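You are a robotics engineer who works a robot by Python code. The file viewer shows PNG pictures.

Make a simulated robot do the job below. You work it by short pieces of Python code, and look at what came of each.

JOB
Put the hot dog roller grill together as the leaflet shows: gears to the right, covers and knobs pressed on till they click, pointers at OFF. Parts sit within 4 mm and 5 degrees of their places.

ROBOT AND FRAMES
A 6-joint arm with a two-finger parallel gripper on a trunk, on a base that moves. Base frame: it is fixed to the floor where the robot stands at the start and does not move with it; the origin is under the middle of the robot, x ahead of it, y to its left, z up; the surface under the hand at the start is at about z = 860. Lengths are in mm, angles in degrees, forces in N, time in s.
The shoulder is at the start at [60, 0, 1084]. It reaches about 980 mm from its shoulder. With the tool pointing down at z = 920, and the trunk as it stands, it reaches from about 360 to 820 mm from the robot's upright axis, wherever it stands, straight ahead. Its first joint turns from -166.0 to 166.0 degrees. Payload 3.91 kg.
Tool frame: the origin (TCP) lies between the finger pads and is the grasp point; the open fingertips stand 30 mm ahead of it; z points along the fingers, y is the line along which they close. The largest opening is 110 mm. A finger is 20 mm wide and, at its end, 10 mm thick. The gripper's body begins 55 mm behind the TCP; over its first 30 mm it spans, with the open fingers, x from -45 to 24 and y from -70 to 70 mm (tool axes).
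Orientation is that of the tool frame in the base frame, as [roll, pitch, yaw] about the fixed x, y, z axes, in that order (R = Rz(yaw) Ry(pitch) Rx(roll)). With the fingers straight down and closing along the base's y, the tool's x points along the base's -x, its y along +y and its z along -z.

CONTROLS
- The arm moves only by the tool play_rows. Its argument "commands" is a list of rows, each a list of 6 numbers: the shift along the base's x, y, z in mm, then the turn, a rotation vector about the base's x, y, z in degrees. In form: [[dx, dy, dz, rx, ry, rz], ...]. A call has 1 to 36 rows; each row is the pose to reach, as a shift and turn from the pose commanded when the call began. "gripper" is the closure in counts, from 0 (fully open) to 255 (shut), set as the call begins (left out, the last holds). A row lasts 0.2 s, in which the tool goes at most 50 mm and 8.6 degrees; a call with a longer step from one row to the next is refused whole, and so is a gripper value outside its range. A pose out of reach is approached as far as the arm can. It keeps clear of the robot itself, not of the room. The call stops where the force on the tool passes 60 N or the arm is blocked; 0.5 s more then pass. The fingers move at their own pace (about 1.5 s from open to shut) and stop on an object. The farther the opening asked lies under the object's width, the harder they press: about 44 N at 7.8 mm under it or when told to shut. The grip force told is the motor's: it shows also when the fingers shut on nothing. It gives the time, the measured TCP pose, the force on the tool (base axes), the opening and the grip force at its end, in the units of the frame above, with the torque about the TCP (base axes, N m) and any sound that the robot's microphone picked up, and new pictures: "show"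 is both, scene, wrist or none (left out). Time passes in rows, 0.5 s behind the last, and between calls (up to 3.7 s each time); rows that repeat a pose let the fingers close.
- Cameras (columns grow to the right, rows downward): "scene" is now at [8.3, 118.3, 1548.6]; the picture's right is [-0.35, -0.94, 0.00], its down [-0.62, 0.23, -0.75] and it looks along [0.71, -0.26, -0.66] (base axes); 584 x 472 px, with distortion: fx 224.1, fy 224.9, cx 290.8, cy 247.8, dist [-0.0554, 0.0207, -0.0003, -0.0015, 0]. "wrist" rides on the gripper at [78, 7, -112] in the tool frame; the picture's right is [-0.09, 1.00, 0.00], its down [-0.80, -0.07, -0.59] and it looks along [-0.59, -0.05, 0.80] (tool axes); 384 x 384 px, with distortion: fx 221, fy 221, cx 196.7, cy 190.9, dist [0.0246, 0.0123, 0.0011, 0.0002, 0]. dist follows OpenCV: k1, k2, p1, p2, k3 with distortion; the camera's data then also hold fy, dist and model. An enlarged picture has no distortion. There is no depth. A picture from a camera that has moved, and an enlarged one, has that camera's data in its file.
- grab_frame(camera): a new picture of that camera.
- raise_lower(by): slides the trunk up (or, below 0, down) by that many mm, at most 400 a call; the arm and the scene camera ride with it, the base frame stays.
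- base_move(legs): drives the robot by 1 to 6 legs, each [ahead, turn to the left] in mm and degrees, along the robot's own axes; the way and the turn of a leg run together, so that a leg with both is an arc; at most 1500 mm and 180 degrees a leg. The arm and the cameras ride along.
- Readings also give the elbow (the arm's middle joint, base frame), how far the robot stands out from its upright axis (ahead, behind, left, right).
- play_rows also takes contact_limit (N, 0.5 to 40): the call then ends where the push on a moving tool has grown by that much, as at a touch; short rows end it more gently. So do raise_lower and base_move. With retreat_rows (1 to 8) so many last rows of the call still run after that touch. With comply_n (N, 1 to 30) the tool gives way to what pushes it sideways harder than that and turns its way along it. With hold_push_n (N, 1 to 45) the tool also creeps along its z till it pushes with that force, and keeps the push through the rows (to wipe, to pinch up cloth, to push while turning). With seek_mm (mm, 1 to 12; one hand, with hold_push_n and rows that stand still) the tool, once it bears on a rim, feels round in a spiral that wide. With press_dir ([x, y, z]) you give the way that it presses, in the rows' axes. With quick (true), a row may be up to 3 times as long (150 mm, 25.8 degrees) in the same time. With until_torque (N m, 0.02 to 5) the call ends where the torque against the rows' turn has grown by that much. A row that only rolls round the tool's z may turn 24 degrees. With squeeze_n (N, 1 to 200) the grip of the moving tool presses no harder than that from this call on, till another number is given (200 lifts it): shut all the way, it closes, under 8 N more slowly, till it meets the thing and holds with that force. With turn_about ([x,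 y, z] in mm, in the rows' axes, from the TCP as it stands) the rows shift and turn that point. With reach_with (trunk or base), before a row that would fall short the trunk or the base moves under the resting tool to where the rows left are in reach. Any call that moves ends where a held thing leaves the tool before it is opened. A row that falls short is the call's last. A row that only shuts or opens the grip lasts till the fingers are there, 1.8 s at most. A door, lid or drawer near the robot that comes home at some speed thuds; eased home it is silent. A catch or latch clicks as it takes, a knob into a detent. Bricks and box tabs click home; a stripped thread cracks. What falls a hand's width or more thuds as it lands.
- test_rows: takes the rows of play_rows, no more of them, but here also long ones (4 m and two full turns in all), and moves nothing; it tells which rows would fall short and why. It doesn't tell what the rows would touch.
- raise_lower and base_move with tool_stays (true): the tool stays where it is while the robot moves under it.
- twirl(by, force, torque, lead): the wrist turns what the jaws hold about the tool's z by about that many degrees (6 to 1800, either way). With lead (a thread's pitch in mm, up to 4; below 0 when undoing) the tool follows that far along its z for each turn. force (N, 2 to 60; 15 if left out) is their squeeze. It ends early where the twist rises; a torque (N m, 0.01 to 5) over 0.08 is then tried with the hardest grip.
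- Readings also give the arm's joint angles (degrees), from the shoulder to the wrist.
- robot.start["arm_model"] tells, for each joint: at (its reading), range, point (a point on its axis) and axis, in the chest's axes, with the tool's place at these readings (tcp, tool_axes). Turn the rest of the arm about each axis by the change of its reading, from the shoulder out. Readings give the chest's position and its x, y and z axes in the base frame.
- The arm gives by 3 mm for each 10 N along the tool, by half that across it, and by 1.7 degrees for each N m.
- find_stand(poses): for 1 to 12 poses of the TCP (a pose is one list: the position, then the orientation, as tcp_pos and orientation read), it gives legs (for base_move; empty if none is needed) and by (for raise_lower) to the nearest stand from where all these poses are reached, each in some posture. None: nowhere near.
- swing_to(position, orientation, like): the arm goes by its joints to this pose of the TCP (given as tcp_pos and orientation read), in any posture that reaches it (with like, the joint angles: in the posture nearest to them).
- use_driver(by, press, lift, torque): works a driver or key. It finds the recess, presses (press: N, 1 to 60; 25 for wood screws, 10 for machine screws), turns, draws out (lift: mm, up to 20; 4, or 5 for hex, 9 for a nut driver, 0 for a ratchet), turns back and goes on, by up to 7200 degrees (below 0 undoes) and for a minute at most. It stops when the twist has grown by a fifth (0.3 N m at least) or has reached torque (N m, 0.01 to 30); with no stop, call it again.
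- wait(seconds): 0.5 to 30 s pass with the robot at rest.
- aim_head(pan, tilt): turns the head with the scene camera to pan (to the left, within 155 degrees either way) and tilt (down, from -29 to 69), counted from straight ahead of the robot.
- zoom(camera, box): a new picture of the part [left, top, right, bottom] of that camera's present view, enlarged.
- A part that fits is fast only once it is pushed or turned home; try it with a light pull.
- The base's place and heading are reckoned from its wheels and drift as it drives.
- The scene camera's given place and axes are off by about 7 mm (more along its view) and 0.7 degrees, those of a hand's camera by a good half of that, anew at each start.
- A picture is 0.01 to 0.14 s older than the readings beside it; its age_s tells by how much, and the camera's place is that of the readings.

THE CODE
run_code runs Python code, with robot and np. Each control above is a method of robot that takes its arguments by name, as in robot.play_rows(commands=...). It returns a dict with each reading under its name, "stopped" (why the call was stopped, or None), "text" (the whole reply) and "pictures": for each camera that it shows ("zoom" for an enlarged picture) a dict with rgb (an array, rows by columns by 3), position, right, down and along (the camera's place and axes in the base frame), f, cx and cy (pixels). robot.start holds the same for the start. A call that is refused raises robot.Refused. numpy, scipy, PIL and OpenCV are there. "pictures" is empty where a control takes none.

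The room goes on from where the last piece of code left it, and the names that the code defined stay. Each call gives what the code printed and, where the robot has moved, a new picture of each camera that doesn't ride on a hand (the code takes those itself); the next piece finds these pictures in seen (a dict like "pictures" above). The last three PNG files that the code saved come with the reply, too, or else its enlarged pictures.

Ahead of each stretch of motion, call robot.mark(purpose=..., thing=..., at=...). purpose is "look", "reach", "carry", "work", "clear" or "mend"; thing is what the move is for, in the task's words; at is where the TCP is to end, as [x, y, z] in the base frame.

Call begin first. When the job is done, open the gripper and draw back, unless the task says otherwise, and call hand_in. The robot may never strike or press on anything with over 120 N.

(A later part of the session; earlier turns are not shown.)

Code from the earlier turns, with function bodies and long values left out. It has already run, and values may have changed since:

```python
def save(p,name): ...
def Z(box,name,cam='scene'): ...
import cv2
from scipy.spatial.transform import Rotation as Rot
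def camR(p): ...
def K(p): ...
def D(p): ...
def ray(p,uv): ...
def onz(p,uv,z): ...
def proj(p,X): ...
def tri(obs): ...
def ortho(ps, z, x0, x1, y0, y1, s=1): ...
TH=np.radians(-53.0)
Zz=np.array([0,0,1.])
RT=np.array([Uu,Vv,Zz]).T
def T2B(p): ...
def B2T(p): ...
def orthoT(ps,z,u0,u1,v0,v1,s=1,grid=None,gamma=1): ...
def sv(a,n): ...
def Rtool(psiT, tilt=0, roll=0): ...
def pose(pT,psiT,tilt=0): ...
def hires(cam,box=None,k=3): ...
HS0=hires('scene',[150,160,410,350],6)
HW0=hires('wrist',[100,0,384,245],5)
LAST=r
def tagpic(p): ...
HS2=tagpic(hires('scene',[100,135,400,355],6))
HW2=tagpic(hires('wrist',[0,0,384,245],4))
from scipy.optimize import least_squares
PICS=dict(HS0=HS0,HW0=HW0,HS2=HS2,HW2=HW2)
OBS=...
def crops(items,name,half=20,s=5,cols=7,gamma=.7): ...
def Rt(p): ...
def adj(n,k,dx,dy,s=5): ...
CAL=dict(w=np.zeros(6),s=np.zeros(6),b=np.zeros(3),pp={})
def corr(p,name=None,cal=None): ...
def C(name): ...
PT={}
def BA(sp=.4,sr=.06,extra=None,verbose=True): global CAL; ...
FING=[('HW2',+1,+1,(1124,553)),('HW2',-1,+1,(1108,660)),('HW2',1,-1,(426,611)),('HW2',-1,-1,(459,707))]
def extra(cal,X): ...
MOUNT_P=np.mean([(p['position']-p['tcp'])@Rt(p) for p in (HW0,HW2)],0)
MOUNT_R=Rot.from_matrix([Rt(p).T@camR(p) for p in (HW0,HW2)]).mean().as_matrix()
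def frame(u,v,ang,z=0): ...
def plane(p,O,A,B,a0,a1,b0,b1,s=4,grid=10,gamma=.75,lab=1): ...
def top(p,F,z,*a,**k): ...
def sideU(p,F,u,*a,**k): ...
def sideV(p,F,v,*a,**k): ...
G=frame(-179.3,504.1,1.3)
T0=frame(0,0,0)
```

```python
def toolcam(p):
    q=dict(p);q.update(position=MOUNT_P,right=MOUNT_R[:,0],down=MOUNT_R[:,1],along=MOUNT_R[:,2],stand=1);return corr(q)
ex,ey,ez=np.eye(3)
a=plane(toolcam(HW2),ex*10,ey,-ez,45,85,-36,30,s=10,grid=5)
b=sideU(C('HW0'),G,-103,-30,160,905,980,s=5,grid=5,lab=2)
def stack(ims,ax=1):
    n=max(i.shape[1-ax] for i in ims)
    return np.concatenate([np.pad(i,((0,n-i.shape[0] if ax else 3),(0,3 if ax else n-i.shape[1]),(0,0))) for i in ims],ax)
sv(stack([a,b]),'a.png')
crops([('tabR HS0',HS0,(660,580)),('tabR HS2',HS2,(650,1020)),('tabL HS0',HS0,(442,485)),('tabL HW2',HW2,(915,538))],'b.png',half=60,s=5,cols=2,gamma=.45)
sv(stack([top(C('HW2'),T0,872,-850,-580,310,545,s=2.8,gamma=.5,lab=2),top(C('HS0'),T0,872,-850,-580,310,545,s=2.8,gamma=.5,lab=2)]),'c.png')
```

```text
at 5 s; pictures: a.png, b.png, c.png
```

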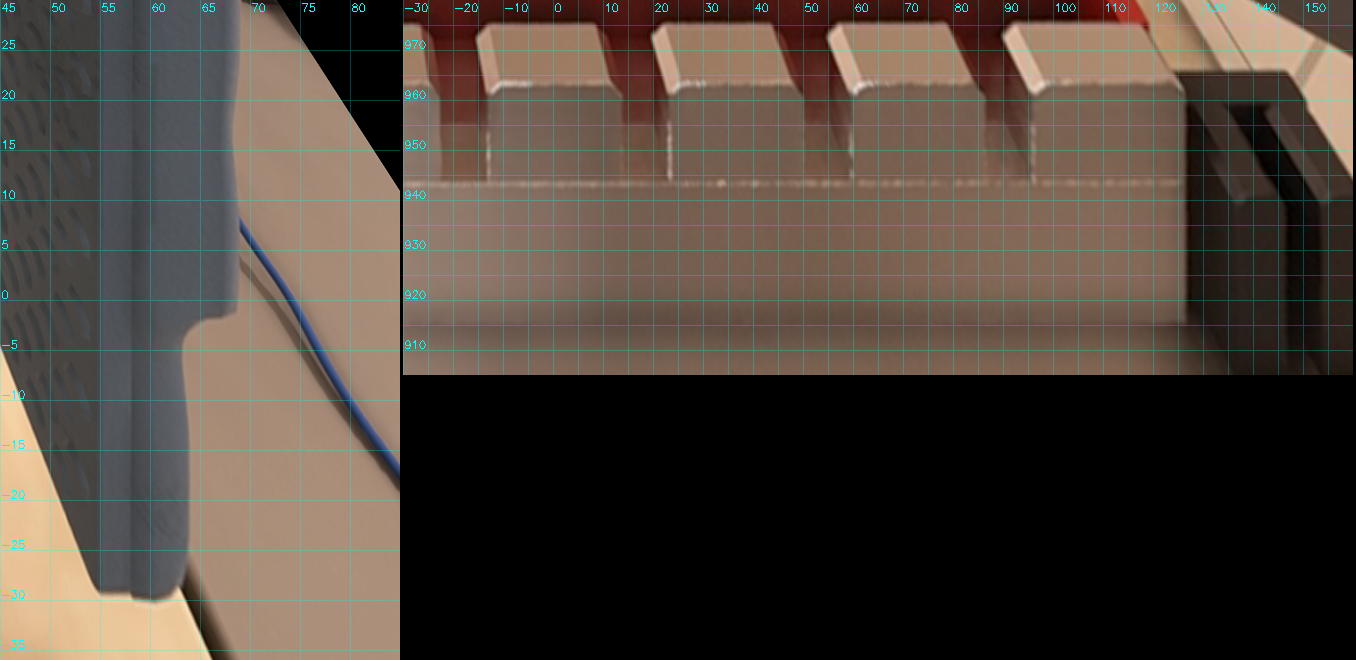

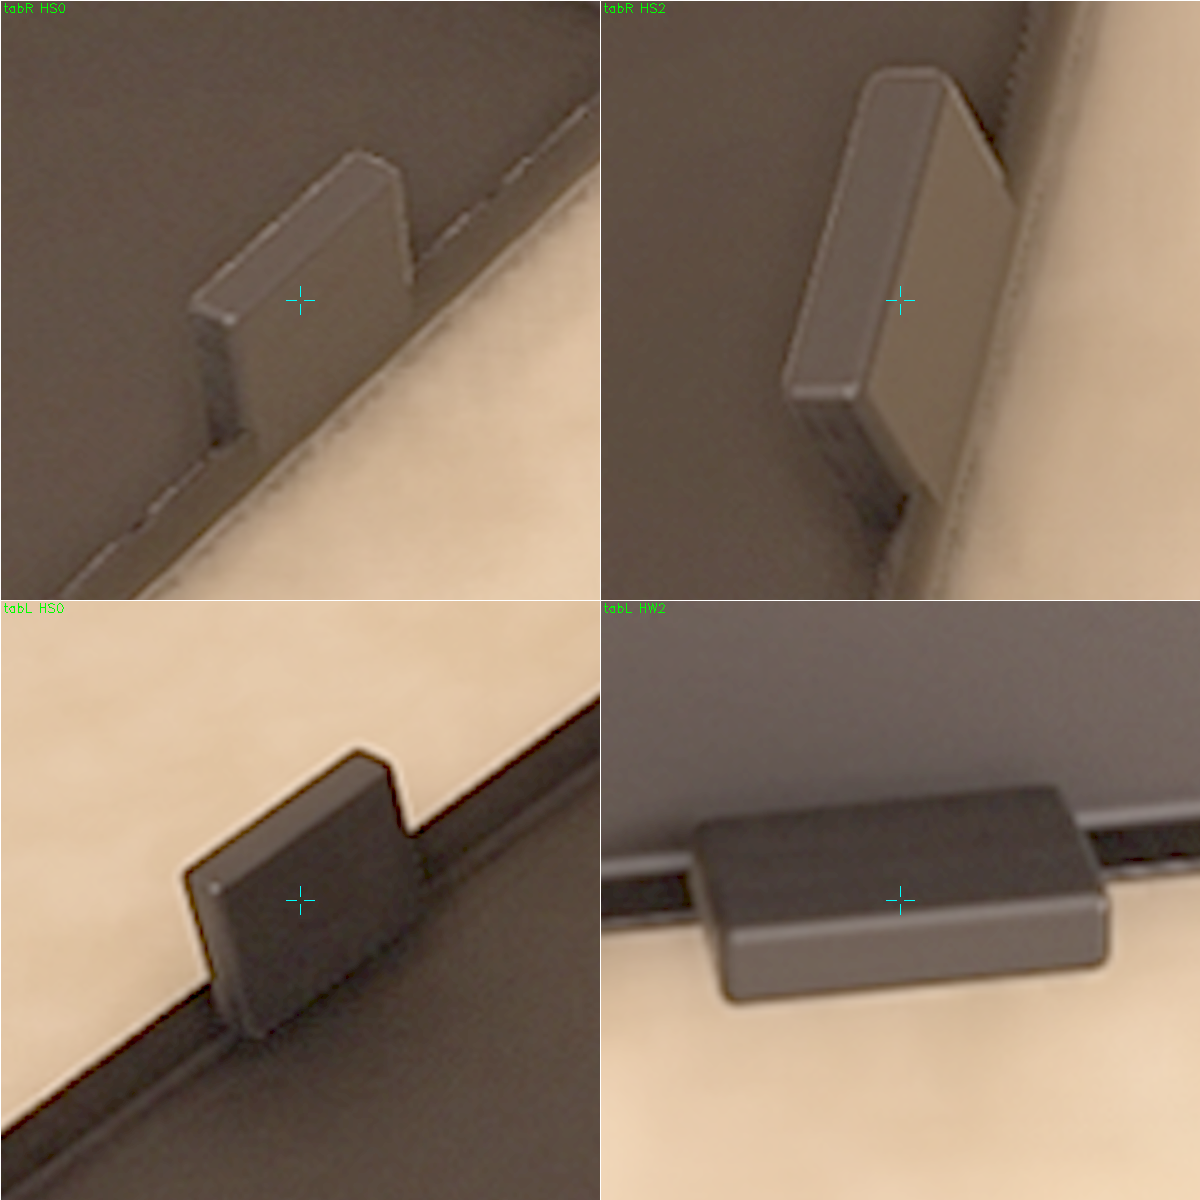

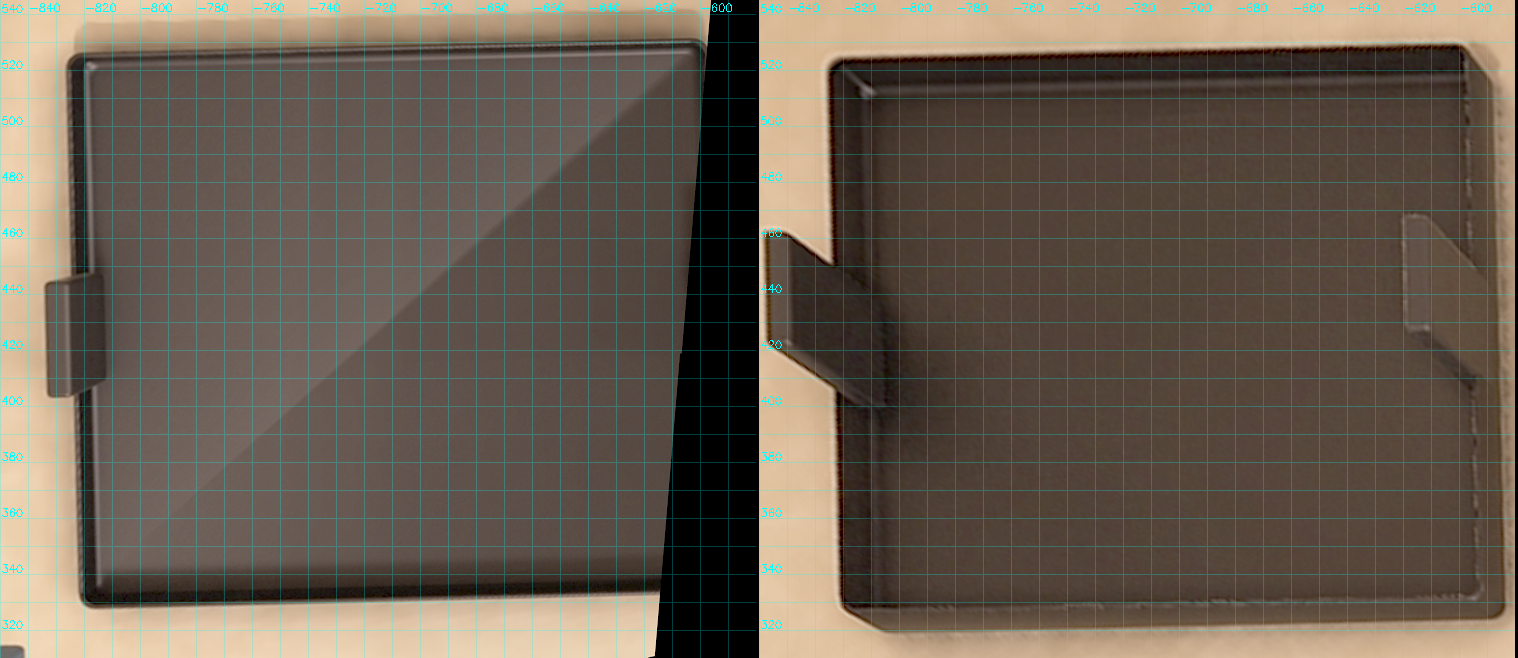

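```python
OBS['tabR']=dict(HS0=(659.4,567.6),HS2=(643.6,1006.4));OBS['tabL']=dict(HS0=(439.6,469),HW2=(918.4,548))
for n in('tabR','tabL'):
    X,e=tri([(C(k),uv) for k,uv in OBS[n].items()]);print(n,B2T(X),e)
def state_from(pos,ori):
    R=Rot.from_euler('xyz',ori,degrees=True)*Rot.from_matrix(np.diag([-1,1,-1.]))
    a=R.as_euler('ZYX',degrees=True);psi=(a[0]-np.degrees(TH)+180)%360-180
    return np.r_[B2T(pos),psi,-a[1],a[2]]
def meas(r=None):
    r=r or LAST;return state_from(r['tcp_pos'],r['orientation'])
CMD=meas()
def full(w): return np.r_[np.array(w,float),np.zeros(6-len(w))]
def path(wps,start=None,vmax=42,amax=16,blend=45,vend=6,wmax=7.8):
    P=[np.array(CMD if start is None else start,float)]+[full(w) for w in wps]
    sc=vmax/wmax
    def dist(d): return max(np.linalg.norm(d[:3]),sc*np.linalg.norm(d[3:]))
    bl=blend if hasattr(blend,'__len__') else [blend]*len(P)
    pts=[P[0]]
    for i in range(1,len(P)-1):
        a,b=P[i-1]-P[i],P[i+1]-P[i]
        A=P[i]+a*min(bl[i-1]/dist(a),.5 if i>1 else .9);B=P[i]+b*min(bl[i-1]/dist(b),.5 if i<len(P)-2 else .9)
        pts+=[(1-t)**2*A+2*t*(1-t)*P[i]+t*t*B for t in np.linspace(0,1,15)]
    pts.append(P[-1]);pts=np.array(pts);s=np.r_[0,np.cumsum([dist(d)+1e-9 for d in np.diff(pts,axis=0)])];L=s[-1]
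    for n in range(1,200):
        k=np.arange(n);v=np.minimum(vmax,np.minimum(amax*.6+amax*k,vend+amax*.8*k[::-1]))
        if v.sum()>=L: break
    ss=np.cumsum(v)*L/v.sum()
    return np.array([np.interp(ss,s,pts[:,j]) for j in range(6)]).T
def rows(states,start=None):
    s0=CMD if start is None else start;R0=Rtool(*s0[3:])
    return [[round(float(x),3) for x in np.r_[T2B(s[:3]-s0[:3]),(Rtool(*s[3:])*R0.inv()).as_rotvec(degrees=True)]] for s in map(full,states)]
LOG=[]
def cnt(op): return int(round(255*(1-op/110)))
def play(states,op=None,txt=False,**kw):
    global CMD,LAST
    if op is not None: kw['gripper']=cnt(op)
    r=robot.play_rows(commands=rows(states),**kw);LAST=r;m=meas(r)
    CMD=full(states[-1]).copy()
    LOG.append((CMD.copy(),m,r['text']))
    print('n',len(states),'t',r['clock'],'at',m,'err',m-CMD,'F',B2T(r['ft_force']),'T',B2T(r['torque']),'open',r['opening'],r['grasp_force'],'q',r['joint angles'],'stop',r['stopped'])
    std=('clock','tcp_pos','orientation','ft_force','torque','opening','grasp_force','joint angles','elbow','trunk travel','robot x','stands out','chest','head pan')
    for l in r['text'].split('\n'):
        if txt or not l.startswith(std): print('  >',l)
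    if r['stopped']: CMD=m.copy()
    return r
def mark(purpose,thing,at): robot.mark(purpose=purpose,thing=thing,at=[round(float(x),1) for x in T2B(np.array(at)[:3])])
def G2T(p,F=None):
    F=F or G;return B2T(F[0]+F[1]@np.array(p,float))
print(CMD)
def test(states):
    t=robot.test_rows(commands=rows(states))['text'];print(t)
for nm,st in dict(tray=[[-600,432,960,1],[-600,432,903,1],[-600,432,1060,1],[-400,480,1060,-45],[-177,394,1060,-89],[-177,394,958,-89]],
  r6=[[-932,714,1000,0],[-932,714,912,0]],r5=[[-885,714,1000,0],[-885,714,912,0]],cov2=[[-990,670,950,0],[-990,670,890,0]],
  cov1=[[-500,480,1100,0],[-375,470,1000,0],[-375,470,890,0]],guard=[[-480,442,1100,13],[-480,442,985,13]],
  knobL=[[-400,480,1100,-45],[-231,349,1000,-89],[-231,349,950,-89]],knobR=[[-400,480,1100,-45],[-121,352,1000,-89],[-121,352,950,-89]]).items():
    print('==',nm);test(st)
```

```text
tabR [-599.97  432.55  890.75] [0.0, 0.0]
tabL [-820.77  426.39  891.75] [0.1, 0.1]
[-701.4   492.23 1217.6    90.2     0.1     0.  ]
== tray
every row is in reach
== r6
every row is in reach
== r5
every row is in reach
== cov2
every row is in reach
== cov1
every row is in reach
== guard
every row is in reach
== knobL
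every row is in reach
== knobR
every row is in reach
at 5 s; pictures: scene
```

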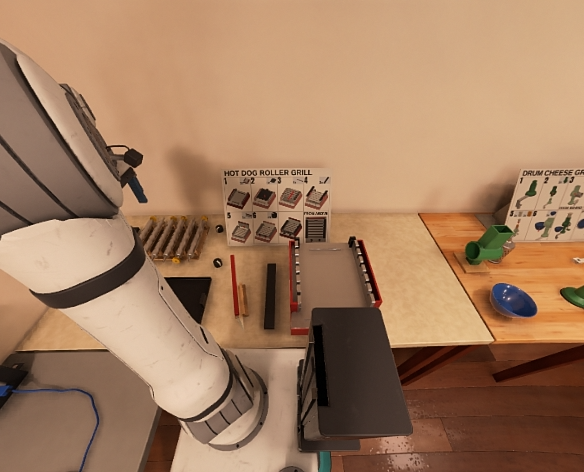

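```python
def wpic(name,box=[0,0,384,245],k=3):
    p=tagpic(hires('wrist',box,k));p['cmd']=CMD.copy();PICS[name]=p
    print('mount',(p['position']-p['tcp'])@Rt(p),Rot.from_matrix(Rt(p).T@camR(p)).as_rotvec(degrees=True));return p
def spic(name,box=[100,190,400,355],k=6):
    p=tagpic(hires('scene',box,k));PICS[name]=p;return p
mark('reach','drip tray',[-600.5,432,900])
r=play(path([[-600.5,432,1030,1.3],[-600.5,432,960,1.3]],blend=60),op=40)
print(r['chest position'],r['trunk travel left (down, up)'])
save(wpic('W3'),'a.png')
sv(top(C('W3'),T0,891,-680,-520,370,520,s=6,gamma=.5),'b.png')
```

```text
n 16 t 8.4 at [-600.72  432.77  960.6     1.3    -0.2     0.2 ] err [-0.22  0.77  0.6   0.   -0.2   0.2 ] F [-0.56 -0.08 -0.3 ] T [0.01 0.01 0.03] open 40.0 0.0 q [61.4, 11.7, 0.0, 138.7, 0.4, 29.5, 27.3] stop None
  > joints allow a turn about the tool's z of: [140.0, -200.0]
[388.3, 116.3, 1084.1] [-509.0, 101.0]
mount [  77.77    7.6  -109.8 ] [-27.65 -30.29  91.61]
at 8 s; pictures: scene, a.png, b.png
```

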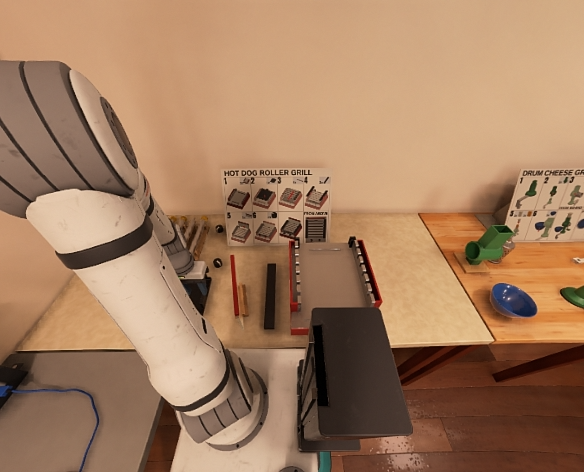

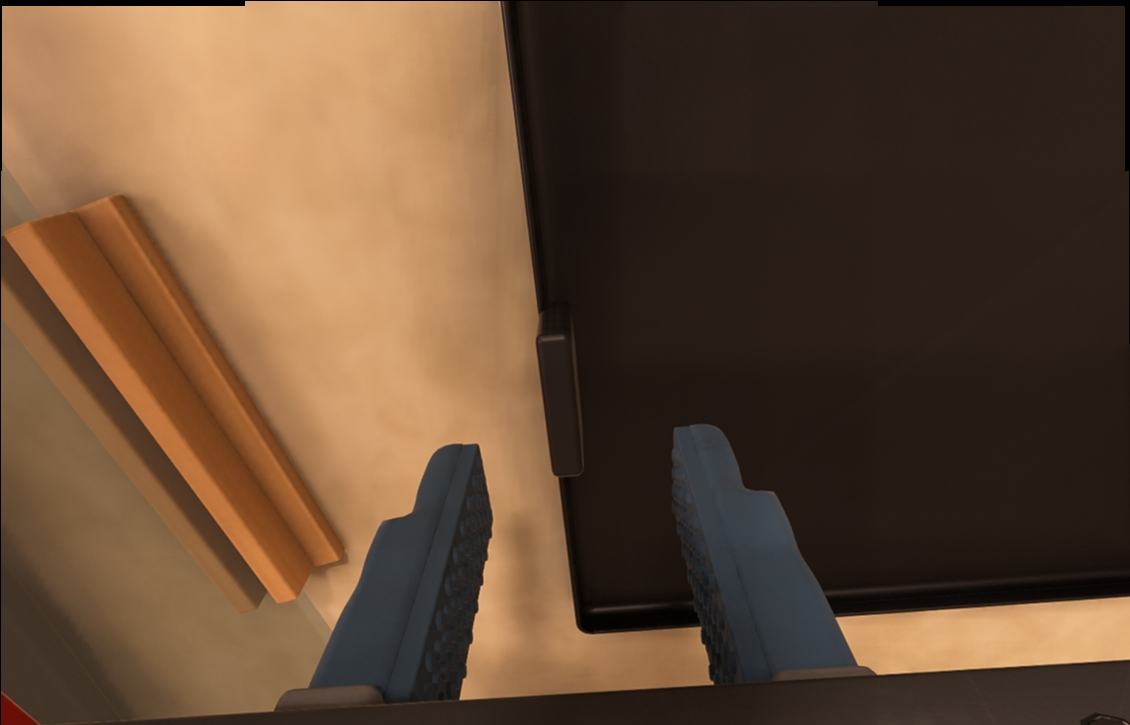

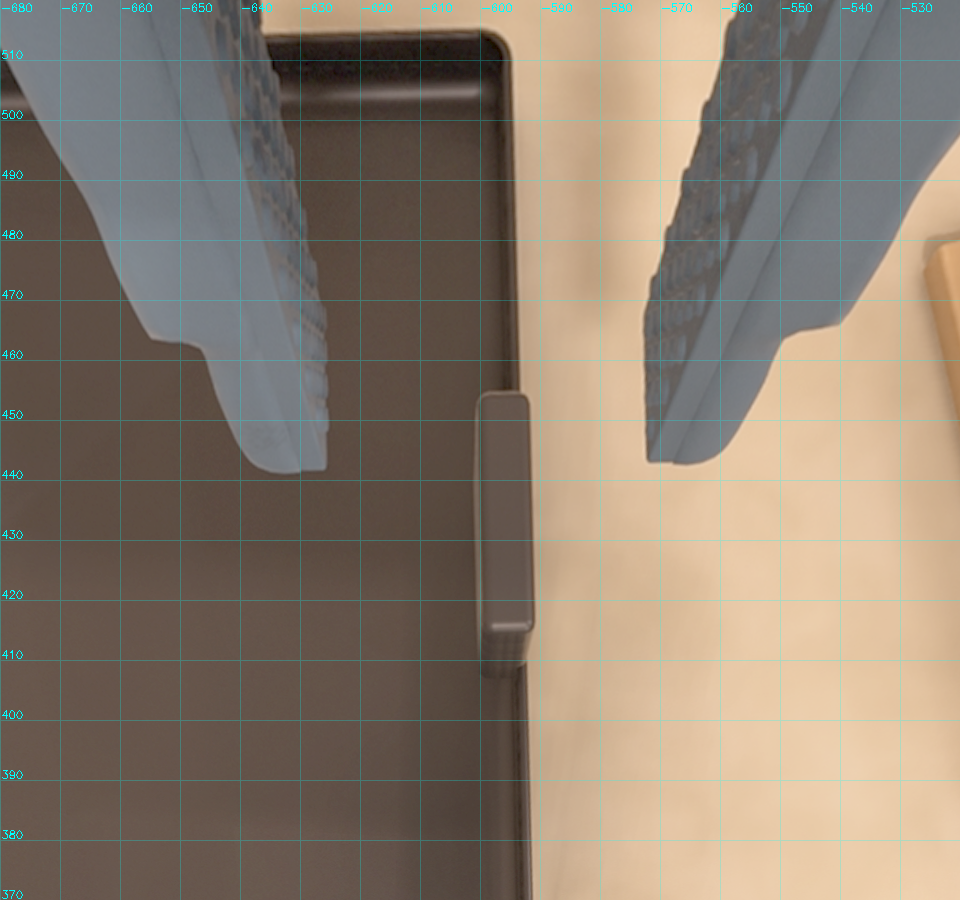

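```python
def addT(n,k,pT,F=None):
    F=F or T0;OBS.setdefault(n,{})[k]=tuple(proj(C(k),F[0]+F[1]@np.array(pT,float))[0])
addT('tabR','W3',[-595.7,435.0,891]);addT('trFR','W3',[-594.9,515.2,891])
addT('trFR','HW2',[-597.3,531.3,872]);addT('trFL','HW2',[-826.3,525.5,872]);addT('trNL','HW2',[-821.5,327.8,872])
addT('trFL','HS0',[-825.5,524,872]);addT('trNL','HS0',[-821,327.5,872]);addT('trFR','HS0',[-597.7,529.5,872])
FING+=[('W3',1,1,(674,427)),('W3',1,-1,(479,444))]
BA(extra=extra);print(extra(CAL,None))
for i in range(3):
    w=robot.grab_frame(camera='wrist');print(w['pictures']['wrist']['position'],w['pictures']['wrist']['along'],w['text'][:200])
```

```text
w [-1.24 -0.29 14.47  0.25  0.06  0.09] [0.7  0.58 1.16 0.15 0.18 0.16]
s [-4.68 -0.05 -7.71 -0.08  0.09 -0.1 ] [2.91 2.85 2.05 0.19 0.2  0.17]
b [-0.41 -3.03  0.62] [1.45 1.88 0.13] cost 21.479248568279374 74
HS0 [-0.2   0.05  0.12  0.01 -0.03 -0.02]
HS2 [ 0.18 -0.07 -0.11  0.01  0.04  0.03]
HW0 [ 0.05 -0.02  0.1   0.01 -0.03  0.  ]
HW2 [-0.21 -0.26 -0.12 -0.04  0.03 -0.01]
W3 [ 0.16  0.28  0.02  0.01 -0.02  0.02]
LBL [-313.66  625.28  965.56] [1.62 1.71 2.21] {'HS0': 0.5, 'HS2': 0.2, 'HW0': 0.4}
LFL [-308.01  375.57  967.27] [1.59 1.38 2.85] {'HS0': 0.4, 'HS2': 0.4}
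RBR [-48.22 631.   965.73] [1.83 2.21 2.51] {'HS2': 0.3, 'HW0': 0.2}
RFR [-42.69 381.8  966.69] [1.7  1.72 2.21] {'HS2': 0.0, 'HW0': 0.0}
deckFL [-306.62  324.51  917.26] [1.28 1.18 2.42] {'HS0': 0.8, 'HS2': 0.1, 'HW0': 0.6}
railBL [-240.28  622.16  923.42] [1.58 1.88 2.4 ] {'HS0': 1.4, 'HS2': 0.4, 'HW0': 1.2}
railBR [-121.19  624.43  924.11] [1.69 2.11 2.53] {'HS0': 1.0, 'HS2': 0.7, 'HW0': 0.8}
railFL [-234.91  382.03  924.06] [1.41 1.37 2.37] {'HS0': 0.8, 'HW0': 0.6}
railFR [-116.23  384.53  923.65] [1.56 1.6  2.37] {'HS0': 0.2, 'HW0': 0.1}
O1 [-265.78  348.33  919.1 ] [1.31 1.26 2.35] {'HS0': 0.2, 'HS2': 0.5, 'HW0': 0.4}
O2 [-155.81  350.88  919.05] [1.46 1.53 2.35] {'HS0': 0.1, 'HW0': 0.0}
shaftL [-230.    349.4   929.76] [1.38 1.38 2.34] {'HS0': 0.7, 'HW0': 0.5}
shaftR [-119.98  351.66  930.11] [1.53 1.59 2.32] {'HS0': 0.2, 'HW0': 0.2}
gBot [-453.12  338.85  865.53] [1.44 0.99 2.83] {'HS0': 1.4, 'HS2': 0.2, 'HW0': 1.1}
gN [-453.09  339.44  979.81] [1.94 0.98 2.92] {'HS0': 0.1, 'HS2': 0.1}
gF [-501.02  544.91  980.79] [2.62 1.57 2.98] {'HS0': 0.1, 'HS2': 0.1}
lfTL [-570.25  840.32 1123.78] [5.19 3.56 3.13] {'HS0': 0.9, 'HS2': 0.8}
lfBL [-566.52  689.4   865.48] [3.57 2.17 3.79] {'HS0': 0.3, 'HS2': 0.2}
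r1 [-693.01  587.62  890.39] [1.19 1.   1.84] {'HS0': 0.6, 'HS2': 0.8, 'HW2': 0.9}
r2 [-740.08  589.19  888.98] [1.33 1.02 1.91] {'HS0': 0.8, 'HS2': 0.4, 'HW2': 0.7}
r3 [-786.31  587.05  891.29] [1.48 1.05 1.97] {'HS0': 0.5, 'HS2': 0.2, 'HW2': 0.3}
r4 [-833.68  587.4   890.77] [1.74 1.12 2.22] {'HS0': 0.1, 'HW2': 0.1}
r5 [-879.59  588.06  890.53] [2.01 1.23 2.33] {'HS0': 0.0, 'HW2': 0.0}
r6 [-925.62  586.35  893.74] [2.33 1.37 2.47] {'HS0': 0.9, 'HW2': 0.6}
rackNR [-670.26  617.79  867.31] [1.26 1.11 1.89] {'HS0': 0.2, 'HS2': 0.2, 'HW2': 0.0}
rackFR [-670.74  806.72  867.57] [2.03 1.88 2.32] {'HS0': 0.4, 'HS2': 0.1, 'HW2': 0.1}
trFR [-594.58  530.01  874.36] [0.88 0.94 1.6 ] {'HS0': 0.7, 'HS2': 0.9, 'W3': 0.7, 'HW2': 0.8}
trFL [-822.93  525.2   873.5 ] [1.47 1.07 2.12] {'HS0': 0.1, 'HW2': 0.1}
trNL [-818.03  328.59  874.87] [1.15 1.03 1.99] {'HS0': 0.6, 'HW2': 0.5}
k2in [-620.39  785.81  882.26] [1.72 1.77 2.1 ] {'HS0': 0.0, 'HS2': 0.1, 'HW2': 0.0}
tabR [-596.52  432.77  894.12] [0.77 0.78 1.83] {'HS0': 0.3, 'HS2': 0.7, 'W3': 0.7}
tabL [-816.97  426.7   894.85] [1.16 0.99 1.95] {'HS0': 0.2, 'HW2': 0.2}
[-1.    0.31 -1.08  0.27  0.46  0.06  0.73  0.53 -0.96  0.54  0.56  0.19]
[ 697.9   81.1 1070.7] [ 0.33 -0.5  -0.81] taken
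[ 697.9   81.1 1070.7] [ 0.33 -0.5  -0.81] taken
[ 697.9   81.1 1070.7] [ 0.33 -0.5  -0.81] taken
at 8 s; pictures: none, as the robot has not moved
```

```python
BA(sp=.6,sr=.15,extra=extra,verbose=False);print(PT['tabR'],PT['trFR'],PT['r1'],PT['LBL'],PT['RFR'])
tgt=np.array([-596.2,433.0,901,1.3])
r=play(path([tgt],amax=12))
save(wpic('W4'),'a.png')
sv(top(C('W4'),T0,893,-640,-560,390,480,s=9,gamma=.5,grid=5),'b.png')
```

```text
w [-1.32 -0.59 15.26  0.13  0.07  0.03] [0.75 0.64 1.16 0.19 0.22 0.21]
s [-5.14 -0.53 -7.03 -0.07  0.1  -0.16] [3.13 3.3  2.54 0.28 0.27 0.26]
b [-0.76 -3.76  0.63] [1.93 2.61 0.21] cost 19.272961571771333 74
HS0 [-0.21  0.15  0.05  0.   -0.02 -0.02]
HS2 [ 0.21 -0.08  0.01  0.    0.05  0.03]
HW0 [ 0.05 -0.05  0.09  0.03 -0.05  0.01]
HW2 [-0.27 -0.32 -0.18 -0.14  0.1  -0.04]
W3 [ 0.22  0.36  0.07  0.03 -0.07  0.06]
[-596.67  433.41  893.53] [-594.81  530.72  873.86] [-693.18  588.2   889.88] [-313.92  626.03  965.61] [-42.62 383.04 966.48]
n 5 t 9.8 at [-596.27  434.68  899.8     1.3    -0.2     0.2 ] err [-0.07  1.68 -1.2   0.   -0.2   0.2 ] F [0.  0.5 0.4] T [ 0.02 -0.04 -0.02] open 40.0 0.1 q [62.2, 21.1, 0.0, 140.2, 0.6, 18.6, 26.2] stop None
  > joints allow a turn about the tool's z of: [140.0, -200.0]
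mount [  78.9     6.33 -111.1 ] [-27.76 -30.44  91.51]
at 10 s; pictures: scene, a.png, b.png
```

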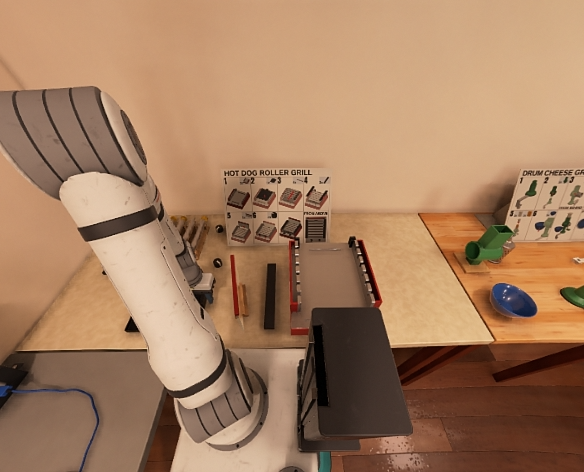

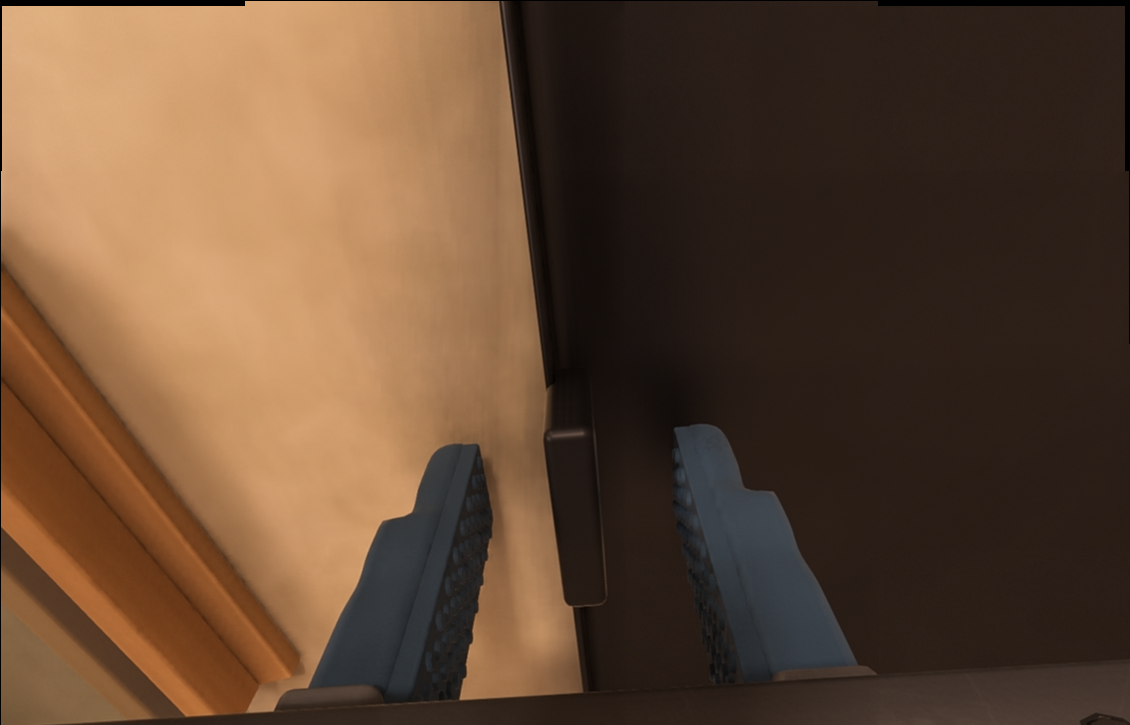

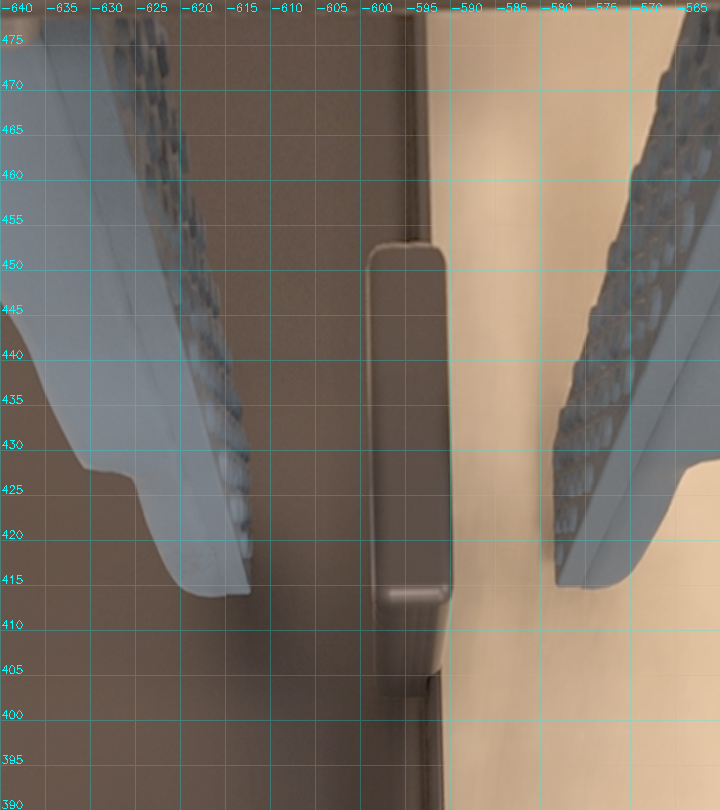

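```python
addT('tabR','W4',[-594.5,433.4,893])
r=play([CMD],op=0)
assert 3<r['opening']<10
pl=G2T([0,-110,0])
mark('carry','drip tray',[pl[0],pl[1],957])
st=path([[-596.2,433,1052,1.3],[-440,480,1058,-32],[-290,455,1055,-66],[pl[0],pl[1],1035,-88.7]],blend=[60,90,90])
r=play(st)
save(wpic('W5'),'a.png');save(spic('S5',[250,150,420,350]),'b.png')
```

```text
n 1 t 11.1 at [-596.01  434.85  900.      1.3    -0.1     0.  ] err [ 0.19  1.85 -1.    0.   -0.1   0.  ] F [ 0.94  0.42 -0.2 ] T [ 0.01 -0.04 -0.02] open 8.7 44.1 q [62.1, 21.1, 0.0, 140.2, -0.2, 18.8, 26.9] stop None
  > mean force: [0.27, -0.12, 0.05]
  > joints allow a turn about the tool's z of: [140.0, -200.0]
n 18 t 12.7 at [-518.51  453.46 1057.    -15.4    -0.2    -0.  ] err [-341.71   59.33   22.     73.3    -0.2    -0.  ] F [-0.12  0.34  0.3 ] T [-0.02  0.01  0.02] open 0.0 34.2 q [76.0, -1.6, 0.0, 134.3, 0.1, 47.4, 29.4] stop stopped in row 7: the held thing left the tool; the commanded pose is now the measured one
  > joints allow a turn about the tool's z of: [140.0, -200.0]
  > heard: thud
  > stopped in row 7: the held thing left the tool; the commanded pose is now the measured one
mount [  78.76    6.61 -111.73] [-27.75 -30.14  91.48]
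at 13 s; pictures: scene, a.png, b.png
```

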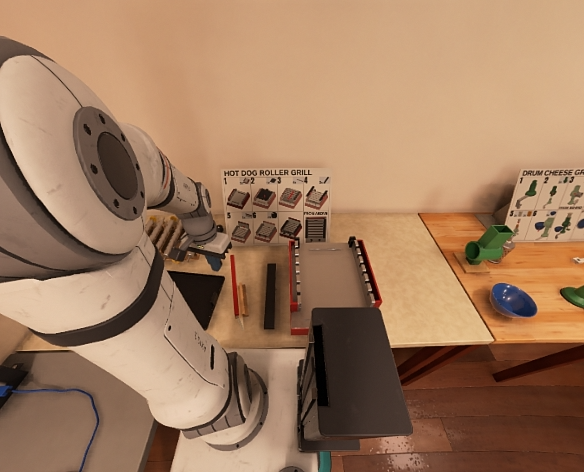

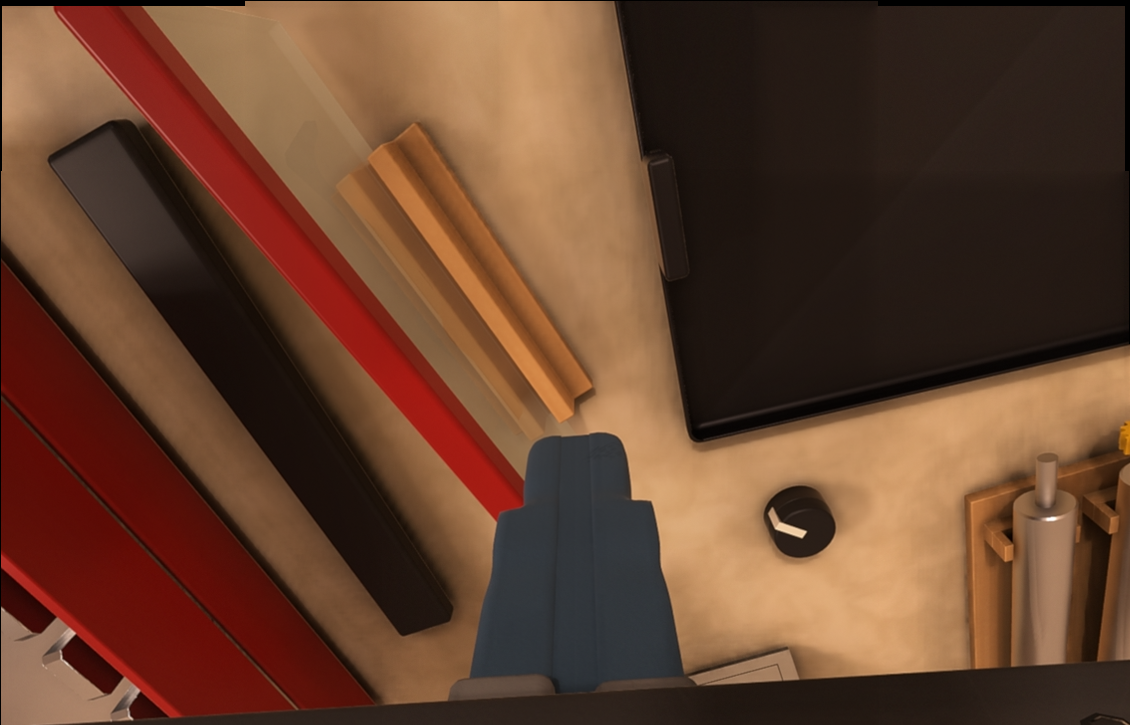

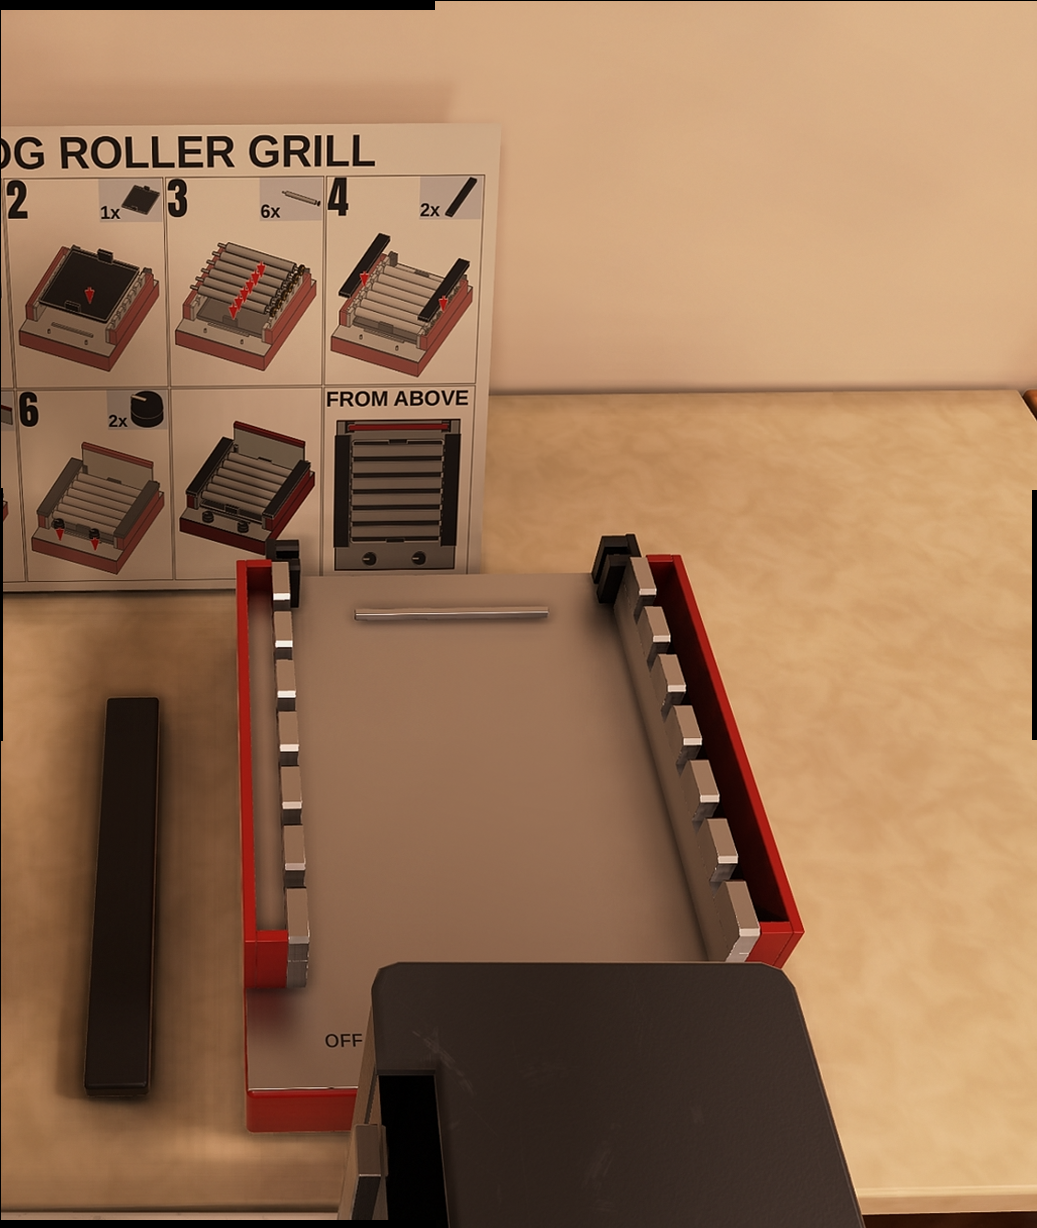

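```python
save(spic('S5b',[110,190,300,350]),'a.png')
sv(top(C('W5'),T0,875,-800,-340,300,700,s=2.8,gamma=.6,lab=2),'b.png')
print(LOG[-2][2]);print(LOG[-1][2])
print(st[:9])
```

```text
clock: 11.1
tcp_pos: [737.7, 11.4, 900.0]
orientation: [180.0, -0.1, 128.3]
ft_force: [-0.5, -0.9, -0.2]
mean force: [0.27, -0.12, 0.05]
torque: [-0.03, 0.03, -0.02]
opening: 8.7
grasp_force: 44.1
joint angles: [62.1, 21.1, 0.0, 140.2, -0.2, 18.8, 26.9]
elbow: [597.7, 75.4, 1443.8]
joints allow a turn about the tool's z of: [140.0, -200.0]
trunk travel left (down, up): [-509.0, 101.0]
robot x, y, heading: [388.6, 111.8, 37.2]
stands out: [272.0, 260.0, 263.0, 352.0]
chest position: [388.3, 116.3, 1084.1]
chest axes: [[0.7964, 0.6047, -0.0001], [-0.6047, 0.7964, 0.0001], [0.0001, 0.0, 1.0]]
head pan, tilt: [-90.1, 47.9]
clock: 12.7
tcp_pos: [687.0, -50.1, 1057.0]
orientation: [-180.0, -0.2, 111.6]
ft_force: [0.3, -0.2, 0.3]
torque: [0.02, 0.0, 0.02]
opening: 0.0
grasp_force: 34.2
joint angles: [76.0, -1.6, 0.0, 134.3, 0.1, 47.4, 29.4]
elbow: [458.0, 132.4, 1484.9]
joints allow a turn about the tool's z of: [140.0, -200.0]
trunk travel left (down, up): [-509.0, 101.0]
robot x, y, heading: [388.6, 111.8, 37.2]
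stands out: [260.0, 260.0, 263.0, 368.0]
chest position: [388.1, 116.5, 1084.1]
chest axes: [[0.7964, 0.6047, 0.0], [-0.6047, 0.7964, -0.0002], [-0.0001, 0.0002, 1.0]]
head pan, tilt: [-90.1, 47.9]
heard: thud
stopped in row 7: the held thing left the tool; the commanded pose is now the measured one
[[-596.2   433.    910.27    1.3     0.      0.  ]
 [-596.2   433.    934.97    1.3     0.      0.  ]
 [-596.2   433.    975.12    1.3     0.      0.  ]
 [-593.68  433.76 1015.45    0.76    0.      0.  ]
 [-571.36  440.47 1047.06   -4.      0.      0.  ]
 [-536.12  451.08 1054.31  -11.51    0.      0.  ]
 [-500.87  461.22 1055.6   -19.04    0.      0.  ]
 [-466.03  468.23 1056.51  -26.56    0.      0.  ]
 [-431.66  471.59 1056.96  -34.09    0.      0.  ]]
at 13 s; pictures: a.png, b.png
```

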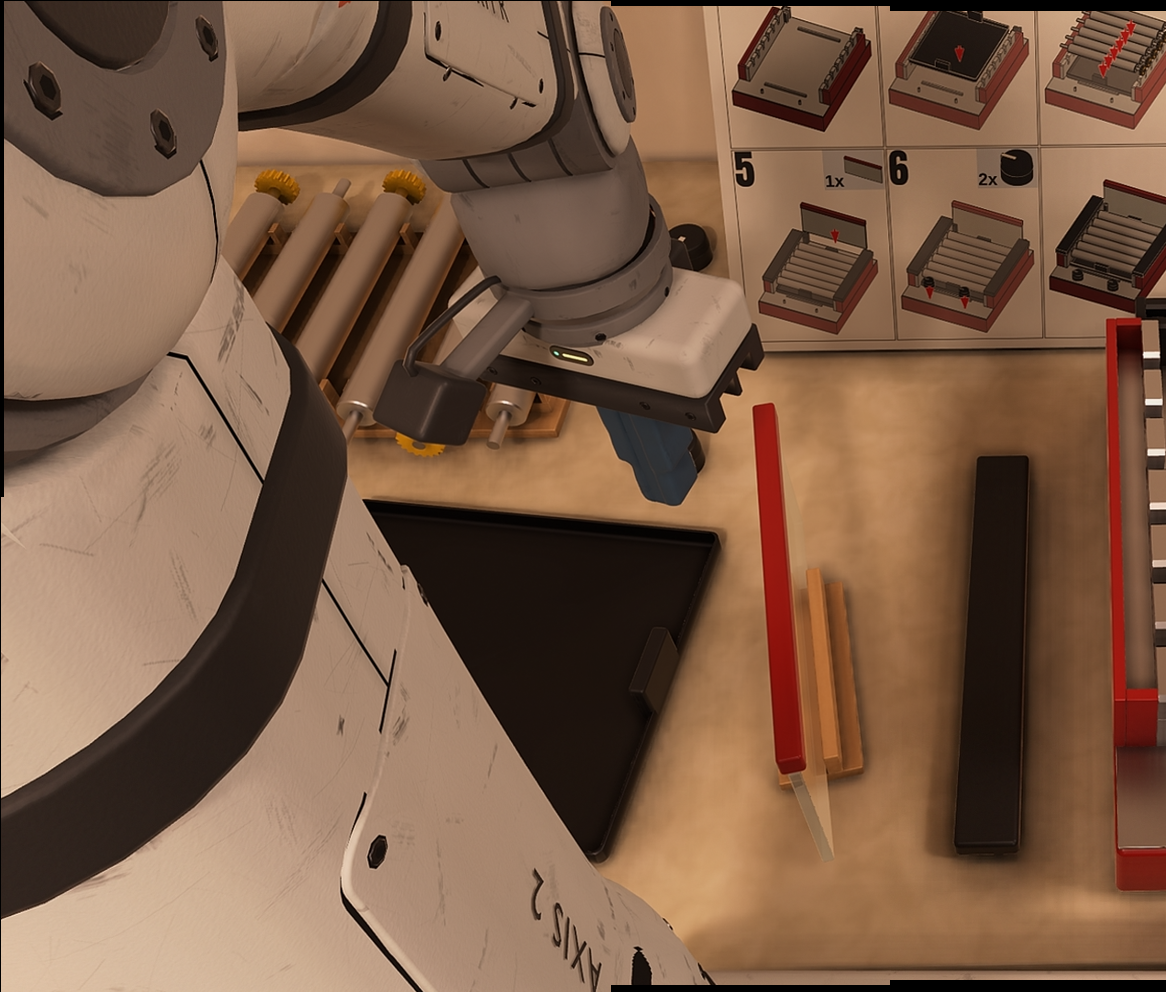

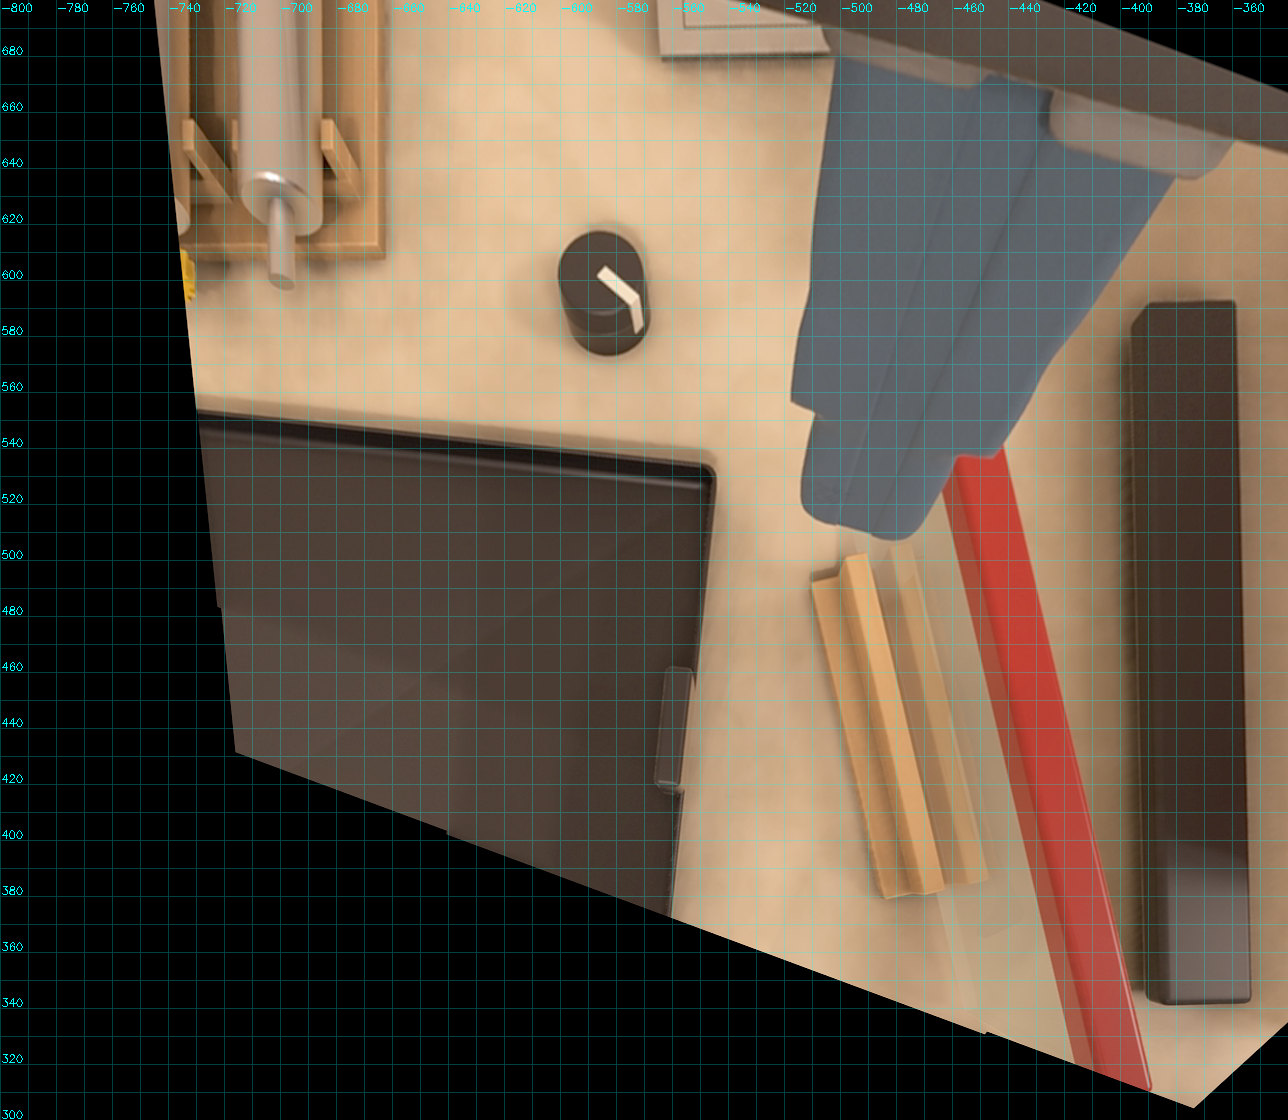

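```python
OBS['r1']['W5']=(1047,458);OBS['rackNR']['W5']=(968,496);OBS['lfBL']['W5']=(790,649)
OBS['k1in']=dict(W5=(804,535),HS2=(738,782),HS0=(801,470));OBS['k1out']=dict(W5=(775.5,526),HS2=(755,793),HS0=(807,482))
OBS['c1NR']=dict(W5=(48,160),HS2=(1082,1186),HS0=(869,809));OBS['c1FR']=dict(W5=(402,636),HS2=(1093,795),HS0=(1044,579));OBS['c1FL']=dict(W5=(452,620),HS2=(1042,796),HS0=(1006,565))
its=[(n+' '+k,PICS[k],uv) for n in ['r1','rackNR','lfBL','k1in','k1out','c1NR','c1FR','c1FL'] for k,uv in OBS[n].items() if k=='W5' or n[0] in 'kc']
crops(its,'a.png',cols=6)
```

```text
at 13 s; pictures: a.png
```

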